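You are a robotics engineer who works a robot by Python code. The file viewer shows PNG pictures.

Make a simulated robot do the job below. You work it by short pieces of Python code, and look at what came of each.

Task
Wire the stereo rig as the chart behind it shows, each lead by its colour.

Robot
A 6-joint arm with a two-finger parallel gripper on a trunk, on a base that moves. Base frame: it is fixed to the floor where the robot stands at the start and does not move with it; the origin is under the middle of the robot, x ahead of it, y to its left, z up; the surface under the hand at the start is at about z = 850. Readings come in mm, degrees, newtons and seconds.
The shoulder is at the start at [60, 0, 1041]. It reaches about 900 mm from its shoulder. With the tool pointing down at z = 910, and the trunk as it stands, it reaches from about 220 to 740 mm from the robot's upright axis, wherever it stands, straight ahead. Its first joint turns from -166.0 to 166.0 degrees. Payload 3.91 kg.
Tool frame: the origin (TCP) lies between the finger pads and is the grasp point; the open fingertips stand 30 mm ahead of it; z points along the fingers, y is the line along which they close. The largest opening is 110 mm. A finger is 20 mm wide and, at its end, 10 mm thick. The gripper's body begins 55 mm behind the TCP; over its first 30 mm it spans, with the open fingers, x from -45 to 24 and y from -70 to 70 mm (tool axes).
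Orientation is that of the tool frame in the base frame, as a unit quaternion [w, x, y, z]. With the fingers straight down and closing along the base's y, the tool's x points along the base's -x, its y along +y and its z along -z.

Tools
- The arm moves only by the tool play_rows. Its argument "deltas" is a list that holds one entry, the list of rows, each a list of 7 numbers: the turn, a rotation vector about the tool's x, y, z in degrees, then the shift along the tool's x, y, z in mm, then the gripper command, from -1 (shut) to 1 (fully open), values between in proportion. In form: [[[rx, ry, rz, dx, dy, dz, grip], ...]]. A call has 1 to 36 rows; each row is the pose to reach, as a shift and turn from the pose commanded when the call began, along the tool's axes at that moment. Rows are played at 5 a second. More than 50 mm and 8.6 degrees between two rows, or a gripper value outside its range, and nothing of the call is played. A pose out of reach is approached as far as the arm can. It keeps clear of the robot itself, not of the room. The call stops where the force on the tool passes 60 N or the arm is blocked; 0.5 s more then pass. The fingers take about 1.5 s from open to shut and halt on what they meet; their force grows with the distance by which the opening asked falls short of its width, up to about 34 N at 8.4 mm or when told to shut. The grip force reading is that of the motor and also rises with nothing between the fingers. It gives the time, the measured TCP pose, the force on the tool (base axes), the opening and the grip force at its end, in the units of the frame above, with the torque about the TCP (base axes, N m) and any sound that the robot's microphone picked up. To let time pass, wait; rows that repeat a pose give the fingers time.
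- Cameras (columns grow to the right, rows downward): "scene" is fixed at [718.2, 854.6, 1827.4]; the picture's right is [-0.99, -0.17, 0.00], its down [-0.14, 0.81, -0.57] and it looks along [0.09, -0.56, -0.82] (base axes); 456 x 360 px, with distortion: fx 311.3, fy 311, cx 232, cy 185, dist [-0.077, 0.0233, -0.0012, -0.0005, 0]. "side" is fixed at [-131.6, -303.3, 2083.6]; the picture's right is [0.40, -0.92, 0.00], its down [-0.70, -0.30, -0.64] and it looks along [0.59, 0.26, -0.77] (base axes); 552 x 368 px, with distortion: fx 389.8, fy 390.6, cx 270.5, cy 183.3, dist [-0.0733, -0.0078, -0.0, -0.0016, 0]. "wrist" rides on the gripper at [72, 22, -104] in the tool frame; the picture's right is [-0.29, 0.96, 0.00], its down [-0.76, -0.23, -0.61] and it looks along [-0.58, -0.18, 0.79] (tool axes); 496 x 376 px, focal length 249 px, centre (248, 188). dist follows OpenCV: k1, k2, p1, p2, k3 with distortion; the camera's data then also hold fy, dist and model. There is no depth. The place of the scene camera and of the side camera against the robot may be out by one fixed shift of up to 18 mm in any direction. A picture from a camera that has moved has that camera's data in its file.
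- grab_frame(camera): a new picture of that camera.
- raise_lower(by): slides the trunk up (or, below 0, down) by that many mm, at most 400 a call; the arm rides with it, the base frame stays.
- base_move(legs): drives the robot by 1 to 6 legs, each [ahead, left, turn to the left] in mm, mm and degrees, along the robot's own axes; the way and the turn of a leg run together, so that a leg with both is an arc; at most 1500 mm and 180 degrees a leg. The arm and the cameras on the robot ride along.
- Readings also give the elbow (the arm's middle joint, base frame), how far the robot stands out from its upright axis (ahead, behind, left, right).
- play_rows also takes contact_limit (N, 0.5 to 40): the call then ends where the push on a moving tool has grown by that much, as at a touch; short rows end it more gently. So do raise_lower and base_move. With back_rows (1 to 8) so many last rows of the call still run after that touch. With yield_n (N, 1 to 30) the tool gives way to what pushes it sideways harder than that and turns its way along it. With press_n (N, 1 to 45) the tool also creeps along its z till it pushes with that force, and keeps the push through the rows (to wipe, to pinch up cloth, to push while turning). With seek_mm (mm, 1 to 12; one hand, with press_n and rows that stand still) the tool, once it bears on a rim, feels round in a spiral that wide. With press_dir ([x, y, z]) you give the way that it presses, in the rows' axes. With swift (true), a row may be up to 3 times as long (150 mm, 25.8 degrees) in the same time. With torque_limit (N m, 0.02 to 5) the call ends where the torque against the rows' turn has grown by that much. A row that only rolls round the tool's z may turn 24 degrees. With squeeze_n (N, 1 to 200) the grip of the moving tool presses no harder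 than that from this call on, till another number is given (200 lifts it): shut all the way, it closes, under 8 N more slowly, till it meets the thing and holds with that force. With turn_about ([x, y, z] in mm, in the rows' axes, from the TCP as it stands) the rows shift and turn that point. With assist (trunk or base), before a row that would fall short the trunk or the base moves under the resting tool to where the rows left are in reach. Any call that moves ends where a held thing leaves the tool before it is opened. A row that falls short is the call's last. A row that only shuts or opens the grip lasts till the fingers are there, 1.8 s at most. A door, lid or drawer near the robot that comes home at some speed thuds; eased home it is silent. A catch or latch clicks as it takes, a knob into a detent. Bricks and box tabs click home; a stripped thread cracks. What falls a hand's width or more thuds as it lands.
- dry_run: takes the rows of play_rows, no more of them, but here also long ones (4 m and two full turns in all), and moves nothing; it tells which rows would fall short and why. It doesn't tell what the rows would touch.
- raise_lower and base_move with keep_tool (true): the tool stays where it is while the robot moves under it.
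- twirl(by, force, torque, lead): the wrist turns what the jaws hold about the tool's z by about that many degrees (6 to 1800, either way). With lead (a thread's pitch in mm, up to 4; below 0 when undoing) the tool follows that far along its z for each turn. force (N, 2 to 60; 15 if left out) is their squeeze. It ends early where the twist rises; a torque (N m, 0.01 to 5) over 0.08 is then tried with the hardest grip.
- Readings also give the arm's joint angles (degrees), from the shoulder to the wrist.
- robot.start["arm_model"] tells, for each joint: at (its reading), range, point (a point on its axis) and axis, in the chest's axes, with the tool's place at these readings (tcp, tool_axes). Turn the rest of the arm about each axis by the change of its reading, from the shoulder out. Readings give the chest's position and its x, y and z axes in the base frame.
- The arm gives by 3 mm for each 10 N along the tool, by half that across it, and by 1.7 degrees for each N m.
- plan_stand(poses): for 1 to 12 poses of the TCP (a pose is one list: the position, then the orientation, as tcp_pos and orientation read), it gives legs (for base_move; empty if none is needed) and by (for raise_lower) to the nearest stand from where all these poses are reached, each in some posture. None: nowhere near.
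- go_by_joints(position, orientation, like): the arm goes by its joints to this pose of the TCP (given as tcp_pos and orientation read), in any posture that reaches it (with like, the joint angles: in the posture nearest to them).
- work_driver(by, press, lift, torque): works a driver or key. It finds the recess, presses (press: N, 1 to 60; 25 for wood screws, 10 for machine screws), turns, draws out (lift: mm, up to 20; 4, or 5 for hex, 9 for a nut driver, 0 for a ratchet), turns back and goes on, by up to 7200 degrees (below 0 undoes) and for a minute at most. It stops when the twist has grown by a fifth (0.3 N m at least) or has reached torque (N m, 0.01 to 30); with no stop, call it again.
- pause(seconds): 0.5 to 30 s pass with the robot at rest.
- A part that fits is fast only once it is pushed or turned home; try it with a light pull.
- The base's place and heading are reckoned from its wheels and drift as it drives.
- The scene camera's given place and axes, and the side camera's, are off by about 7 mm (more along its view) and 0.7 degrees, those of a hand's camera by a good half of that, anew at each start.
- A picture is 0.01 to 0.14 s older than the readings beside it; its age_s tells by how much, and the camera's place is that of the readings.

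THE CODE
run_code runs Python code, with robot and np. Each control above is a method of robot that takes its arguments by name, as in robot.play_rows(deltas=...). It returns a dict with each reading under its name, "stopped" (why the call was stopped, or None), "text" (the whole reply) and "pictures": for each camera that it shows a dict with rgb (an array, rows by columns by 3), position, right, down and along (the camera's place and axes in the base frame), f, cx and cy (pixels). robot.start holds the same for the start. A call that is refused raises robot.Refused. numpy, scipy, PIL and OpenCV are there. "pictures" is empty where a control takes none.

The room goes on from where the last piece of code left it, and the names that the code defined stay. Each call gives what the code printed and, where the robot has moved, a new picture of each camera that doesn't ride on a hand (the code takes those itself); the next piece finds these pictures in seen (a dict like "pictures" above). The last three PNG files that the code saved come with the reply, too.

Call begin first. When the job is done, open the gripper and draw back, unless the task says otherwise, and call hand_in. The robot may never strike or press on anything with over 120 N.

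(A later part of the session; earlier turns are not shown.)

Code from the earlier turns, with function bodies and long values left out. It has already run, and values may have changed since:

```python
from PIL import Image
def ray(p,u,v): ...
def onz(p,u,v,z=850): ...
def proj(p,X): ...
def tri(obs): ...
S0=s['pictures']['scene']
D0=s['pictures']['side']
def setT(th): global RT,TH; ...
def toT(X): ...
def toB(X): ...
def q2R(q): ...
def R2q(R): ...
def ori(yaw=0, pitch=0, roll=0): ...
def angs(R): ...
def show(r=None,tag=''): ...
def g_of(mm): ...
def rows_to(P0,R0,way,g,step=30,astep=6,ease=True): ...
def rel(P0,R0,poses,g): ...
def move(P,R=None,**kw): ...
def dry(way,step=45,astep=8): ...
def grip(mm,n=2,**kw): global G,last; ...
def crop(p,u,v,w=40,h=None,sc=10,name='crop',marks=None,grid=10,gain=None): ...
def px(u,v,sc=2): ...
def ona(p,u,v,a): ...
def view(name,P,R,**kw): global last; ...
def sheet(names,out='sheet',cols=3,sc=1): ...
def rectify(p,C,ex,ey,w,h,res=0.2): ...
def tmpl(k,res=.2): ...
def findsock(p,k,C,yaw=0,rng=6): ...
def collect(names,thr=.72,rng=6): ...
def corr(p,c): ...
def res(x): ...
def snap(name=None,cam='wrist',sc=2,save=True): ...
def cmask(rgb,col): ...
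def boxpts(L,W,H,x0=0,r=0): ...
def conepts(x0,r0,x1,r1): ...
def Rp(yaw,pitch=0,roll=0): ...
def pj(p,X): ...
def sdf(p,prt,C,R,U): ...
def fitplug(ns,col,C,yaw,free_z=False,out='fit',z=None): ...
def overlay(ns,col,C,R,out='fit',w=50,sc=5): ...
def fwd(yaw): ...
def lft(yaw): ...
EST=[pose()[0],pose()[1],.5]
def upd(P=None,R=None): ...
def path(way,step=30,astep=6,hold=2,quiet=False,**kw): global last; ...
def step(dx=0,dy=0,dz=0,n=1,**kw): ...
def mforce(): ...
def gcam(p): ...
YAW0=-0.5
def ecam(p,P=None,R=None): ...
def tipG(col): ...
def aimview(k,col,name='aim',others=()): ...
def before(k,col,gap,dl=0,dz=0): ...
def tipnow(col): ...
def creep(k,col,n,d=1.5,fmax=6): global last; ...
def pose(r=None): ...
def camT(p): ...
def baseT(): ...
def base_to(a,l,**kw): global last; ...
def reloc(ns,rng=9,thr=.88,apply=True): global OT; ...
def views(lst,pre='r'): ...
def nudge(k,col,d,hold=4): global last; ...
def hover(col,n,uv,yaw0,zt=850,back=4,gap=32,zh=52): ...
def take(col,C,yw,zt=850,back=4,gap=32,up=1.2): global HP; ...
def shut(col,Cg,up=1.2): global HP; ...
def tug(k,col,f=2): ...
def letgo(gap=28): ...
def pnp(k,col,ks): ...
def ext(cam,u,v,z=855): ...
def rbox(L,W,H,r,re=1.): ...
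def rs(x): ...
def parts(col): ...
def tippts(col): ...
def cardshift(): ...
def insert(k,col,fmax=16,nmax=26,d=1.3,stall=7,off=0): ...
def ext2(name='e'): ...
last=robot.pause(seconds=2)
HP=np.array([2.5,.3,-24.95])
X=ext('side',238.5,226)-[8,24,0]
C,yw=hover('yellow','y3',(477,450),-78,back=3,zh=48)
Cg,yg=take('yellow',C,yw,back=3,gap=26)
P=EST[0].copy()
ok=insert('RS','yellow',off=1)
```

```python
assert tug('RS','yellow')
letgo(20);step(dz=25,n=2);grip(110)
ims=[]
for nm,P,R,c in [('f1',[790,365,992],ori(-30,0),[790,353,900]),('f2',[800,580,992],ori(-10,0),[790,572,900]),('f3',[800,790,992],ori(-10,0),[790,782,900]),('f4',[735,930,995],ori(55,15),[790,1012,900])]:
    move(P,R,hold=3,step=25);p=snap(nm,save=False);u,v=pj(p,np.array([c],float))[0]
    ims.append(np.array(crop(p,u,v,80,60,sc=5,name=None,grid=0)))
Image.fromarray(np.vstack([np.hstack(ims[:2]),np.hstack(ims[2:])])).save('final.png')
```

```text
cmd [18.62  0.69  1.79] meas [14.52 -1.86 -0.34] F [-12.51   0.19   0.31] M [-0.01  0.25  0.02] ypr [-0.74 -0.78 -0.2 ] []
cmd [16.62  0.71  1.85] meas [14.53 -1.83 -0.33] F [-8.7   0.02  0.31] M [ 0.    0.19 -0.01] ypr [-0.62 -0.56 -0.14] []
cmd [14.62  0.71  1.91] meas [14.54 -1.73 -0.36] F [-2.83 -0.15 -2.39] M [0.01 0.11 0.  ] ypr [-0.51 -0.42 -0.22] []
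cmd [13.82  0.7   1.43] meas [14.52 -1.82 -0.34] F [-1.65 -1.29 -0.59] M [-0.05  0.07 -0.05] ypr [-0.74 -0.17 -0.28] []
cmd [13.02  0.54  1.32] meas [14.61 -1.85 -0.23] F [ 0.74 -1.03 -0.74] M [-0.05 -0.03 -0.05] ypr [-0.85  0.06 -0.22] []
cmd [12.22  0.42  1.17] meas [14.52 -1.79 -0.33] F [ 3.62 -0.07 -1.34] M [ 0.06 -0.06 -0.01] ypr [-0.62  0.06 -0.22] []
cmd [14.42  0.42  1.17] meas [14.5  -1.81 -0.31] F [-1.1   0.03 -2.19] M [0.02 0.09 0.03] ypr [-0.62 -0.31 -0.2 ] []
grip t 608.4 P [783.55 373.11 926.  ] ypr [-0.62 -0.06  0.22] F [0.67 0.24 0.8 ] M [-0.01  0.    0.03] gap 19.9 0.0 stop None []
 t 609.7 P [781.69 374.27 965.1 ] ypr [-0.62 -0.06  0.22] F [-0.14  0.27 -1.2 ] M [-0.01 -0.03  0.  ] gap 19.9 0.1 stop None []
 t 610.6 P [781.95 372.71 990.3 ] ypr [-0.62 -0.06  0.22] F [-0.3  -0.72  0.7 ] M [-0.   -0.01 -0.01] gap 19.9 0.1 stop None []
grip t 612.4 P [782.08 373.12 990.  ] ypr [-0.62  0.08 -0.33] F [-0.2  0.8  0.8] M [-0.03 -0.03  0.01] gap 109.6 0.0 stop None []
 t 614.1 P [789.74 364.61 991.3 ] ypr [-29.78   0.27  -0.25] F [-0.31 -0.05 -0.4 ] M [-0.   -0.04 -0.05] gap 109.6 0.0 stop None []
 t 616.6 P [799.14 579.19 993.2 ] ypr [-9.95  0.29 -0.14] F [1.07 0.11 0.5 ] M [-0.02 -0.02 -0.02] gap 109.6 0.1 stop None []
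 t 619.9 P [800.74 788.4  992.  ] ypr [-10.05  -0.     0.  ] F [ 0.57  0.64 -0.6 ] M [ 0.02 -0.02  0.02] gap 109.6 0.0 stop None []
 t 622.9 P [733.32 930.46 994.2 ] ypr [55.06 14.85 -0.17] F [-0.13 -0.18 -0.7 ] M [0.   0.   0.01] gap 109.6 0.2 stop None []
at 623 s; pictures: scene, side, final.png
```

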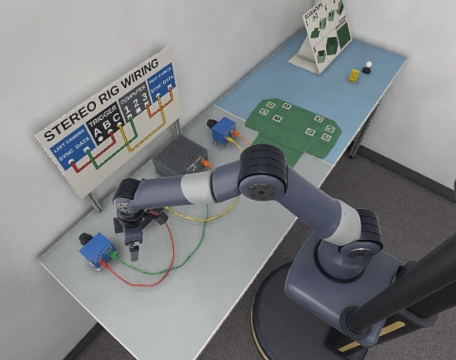

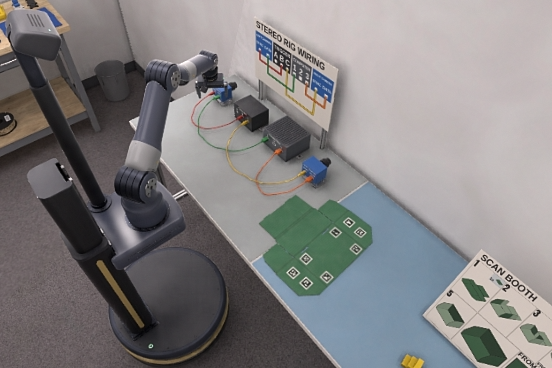

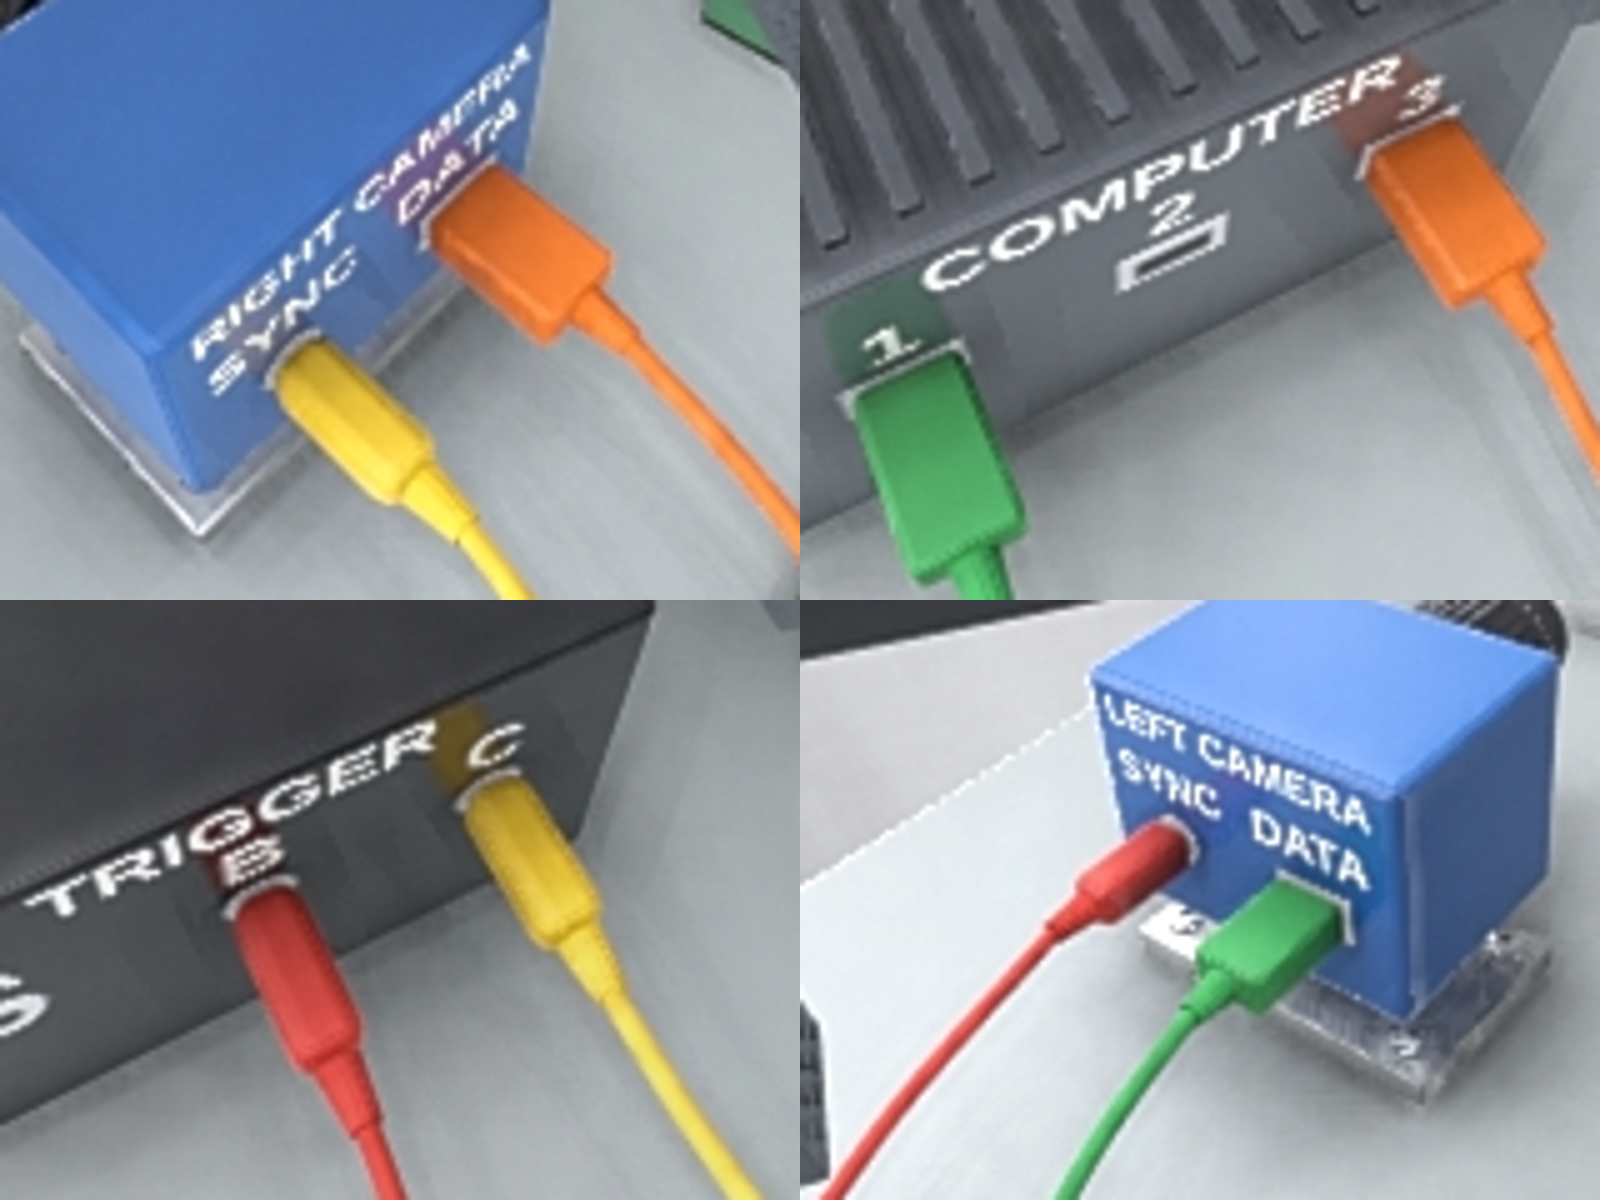

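```python
path([([650,850,1080],ori(20,0)),([520,620,1120],ori(0,0))])
base_to(0,570)
last=robot.pause(seconds=3);show()
a=robot.grab_frame(camera='scene')['pictures']['scene']['rgb'];b=robot.grab_frame(camera='side')['pictures']['side']['rgb']
Image.fromarray(np.hstack([S0['rgb'],a])).resize((1824,720),Image.LANCZOS).save('cmp1.png')
Image.fromarray(np.hstack([D0['rgb'][:,100:],b[:,100:]])).resize((1808,736),Image.LANCZOS).save('cmp2.png')
print(cardshift())
```

```text
t 627.4 P [ 521.08  618.59 1121.2 ] ypr [ 0.1  -0.25  0.06] F [-0.01  0.45  0.2 ] M [ 0.01 -0.    0.05] gap 109.6 0.1 stop None []
base (array([ -2.21, 573.25]), np.float64(0.6658432362588265)) None
 t 629.1 P [ 376.25  615.66 1120.9 ] ypr [ 0.1  -0.25  0.06] F [ 0.58 -0.03  0.2 ] M [ 0.   -0.01  0.02] gap 109.6 0.0 stop None []
 t 632.1 P [ 376.39  615.62 1120.9 ] ypr [ 0.1  -0.25  0.06] F [-0.22 -0.23  0.  ] M [ 0.01  0.   -0.01] gap 109.6 0.1 stop None []
[(0, 0, 0.85), (-1, 0, 0.89), (0, 0, 0.81)]
at 632 s; pictures: scene, side, cmp1.png, cmp2.png
```

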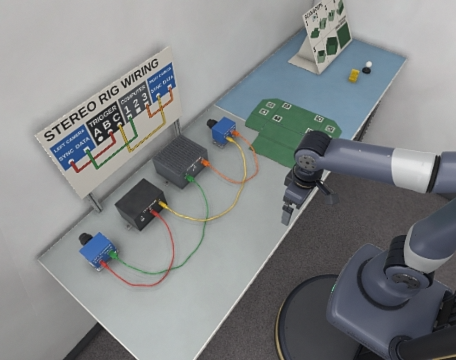

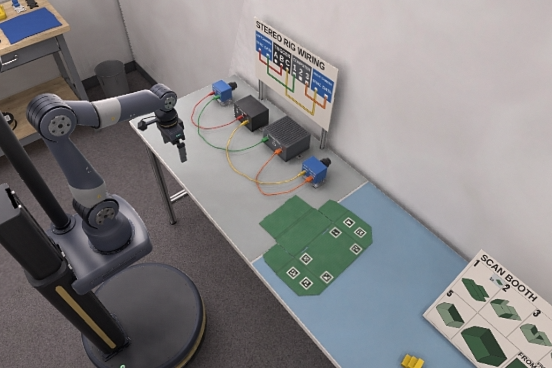

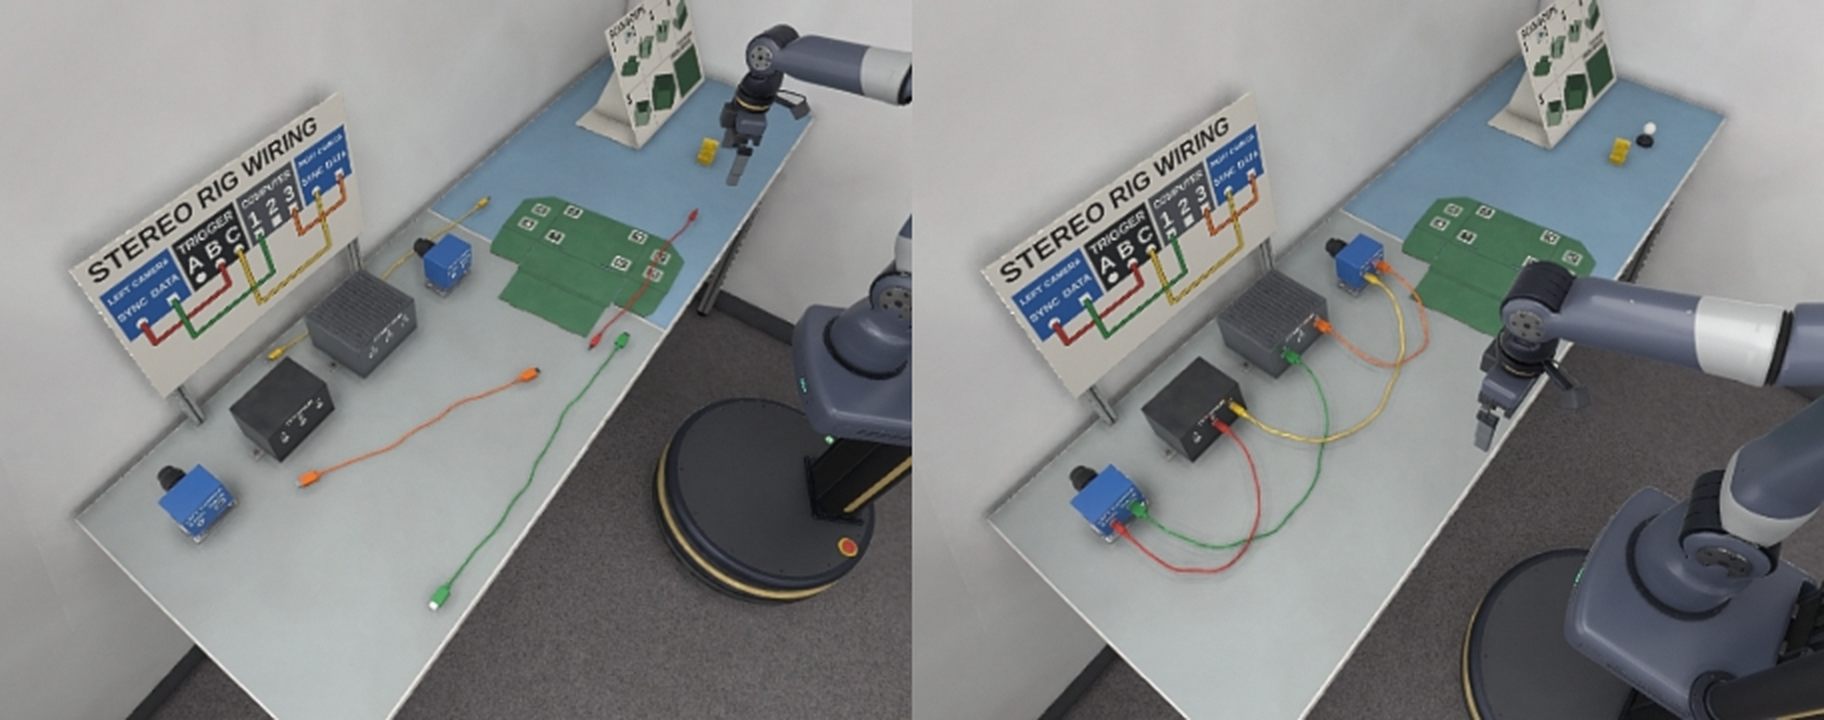

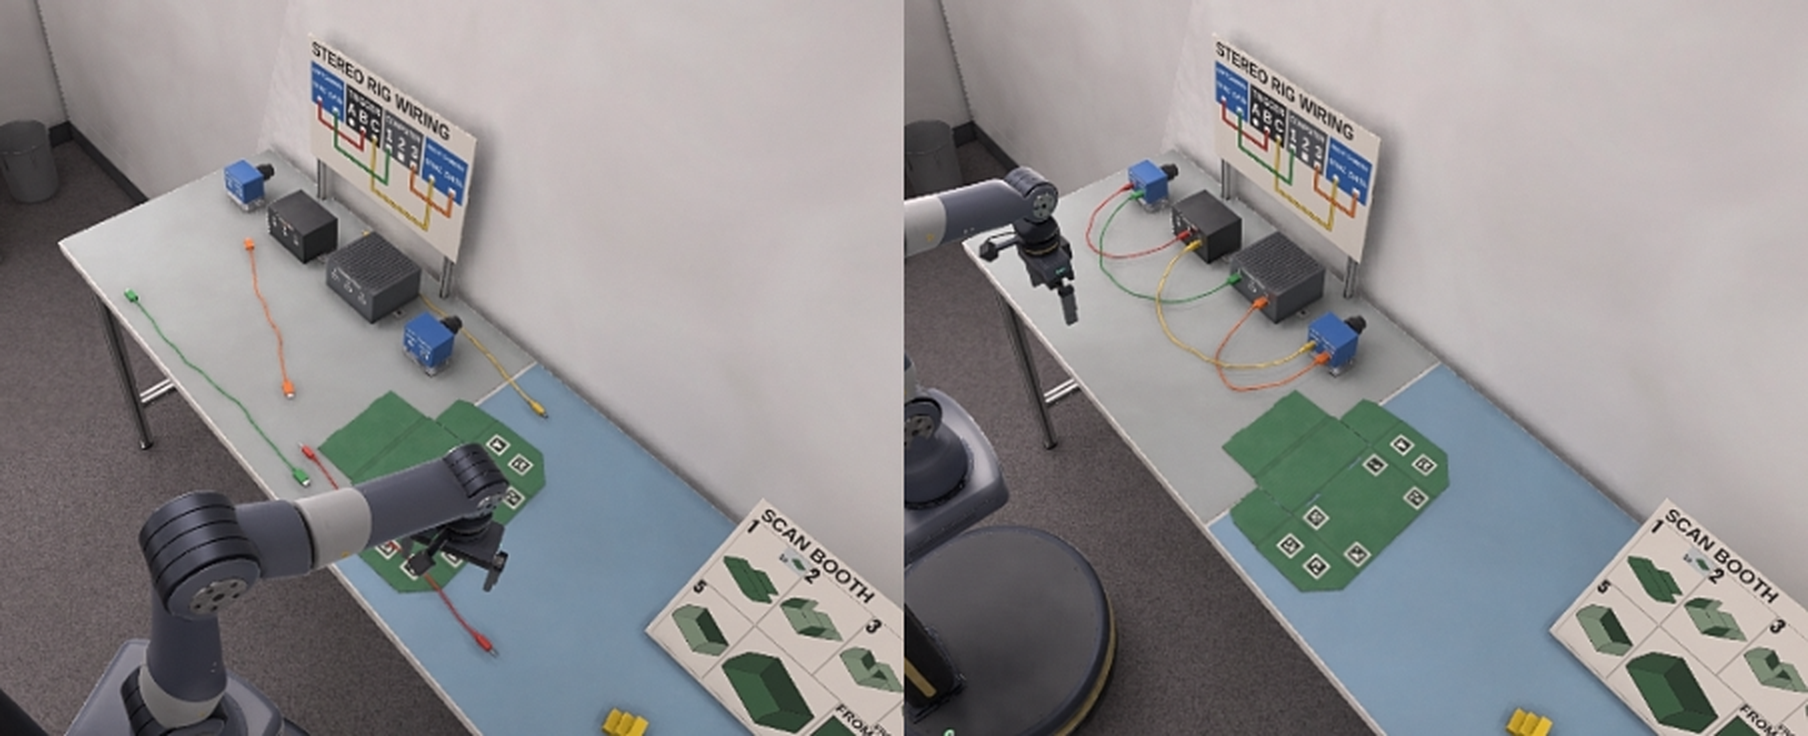

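Request:
hand_in()

```text
Handed in.
```

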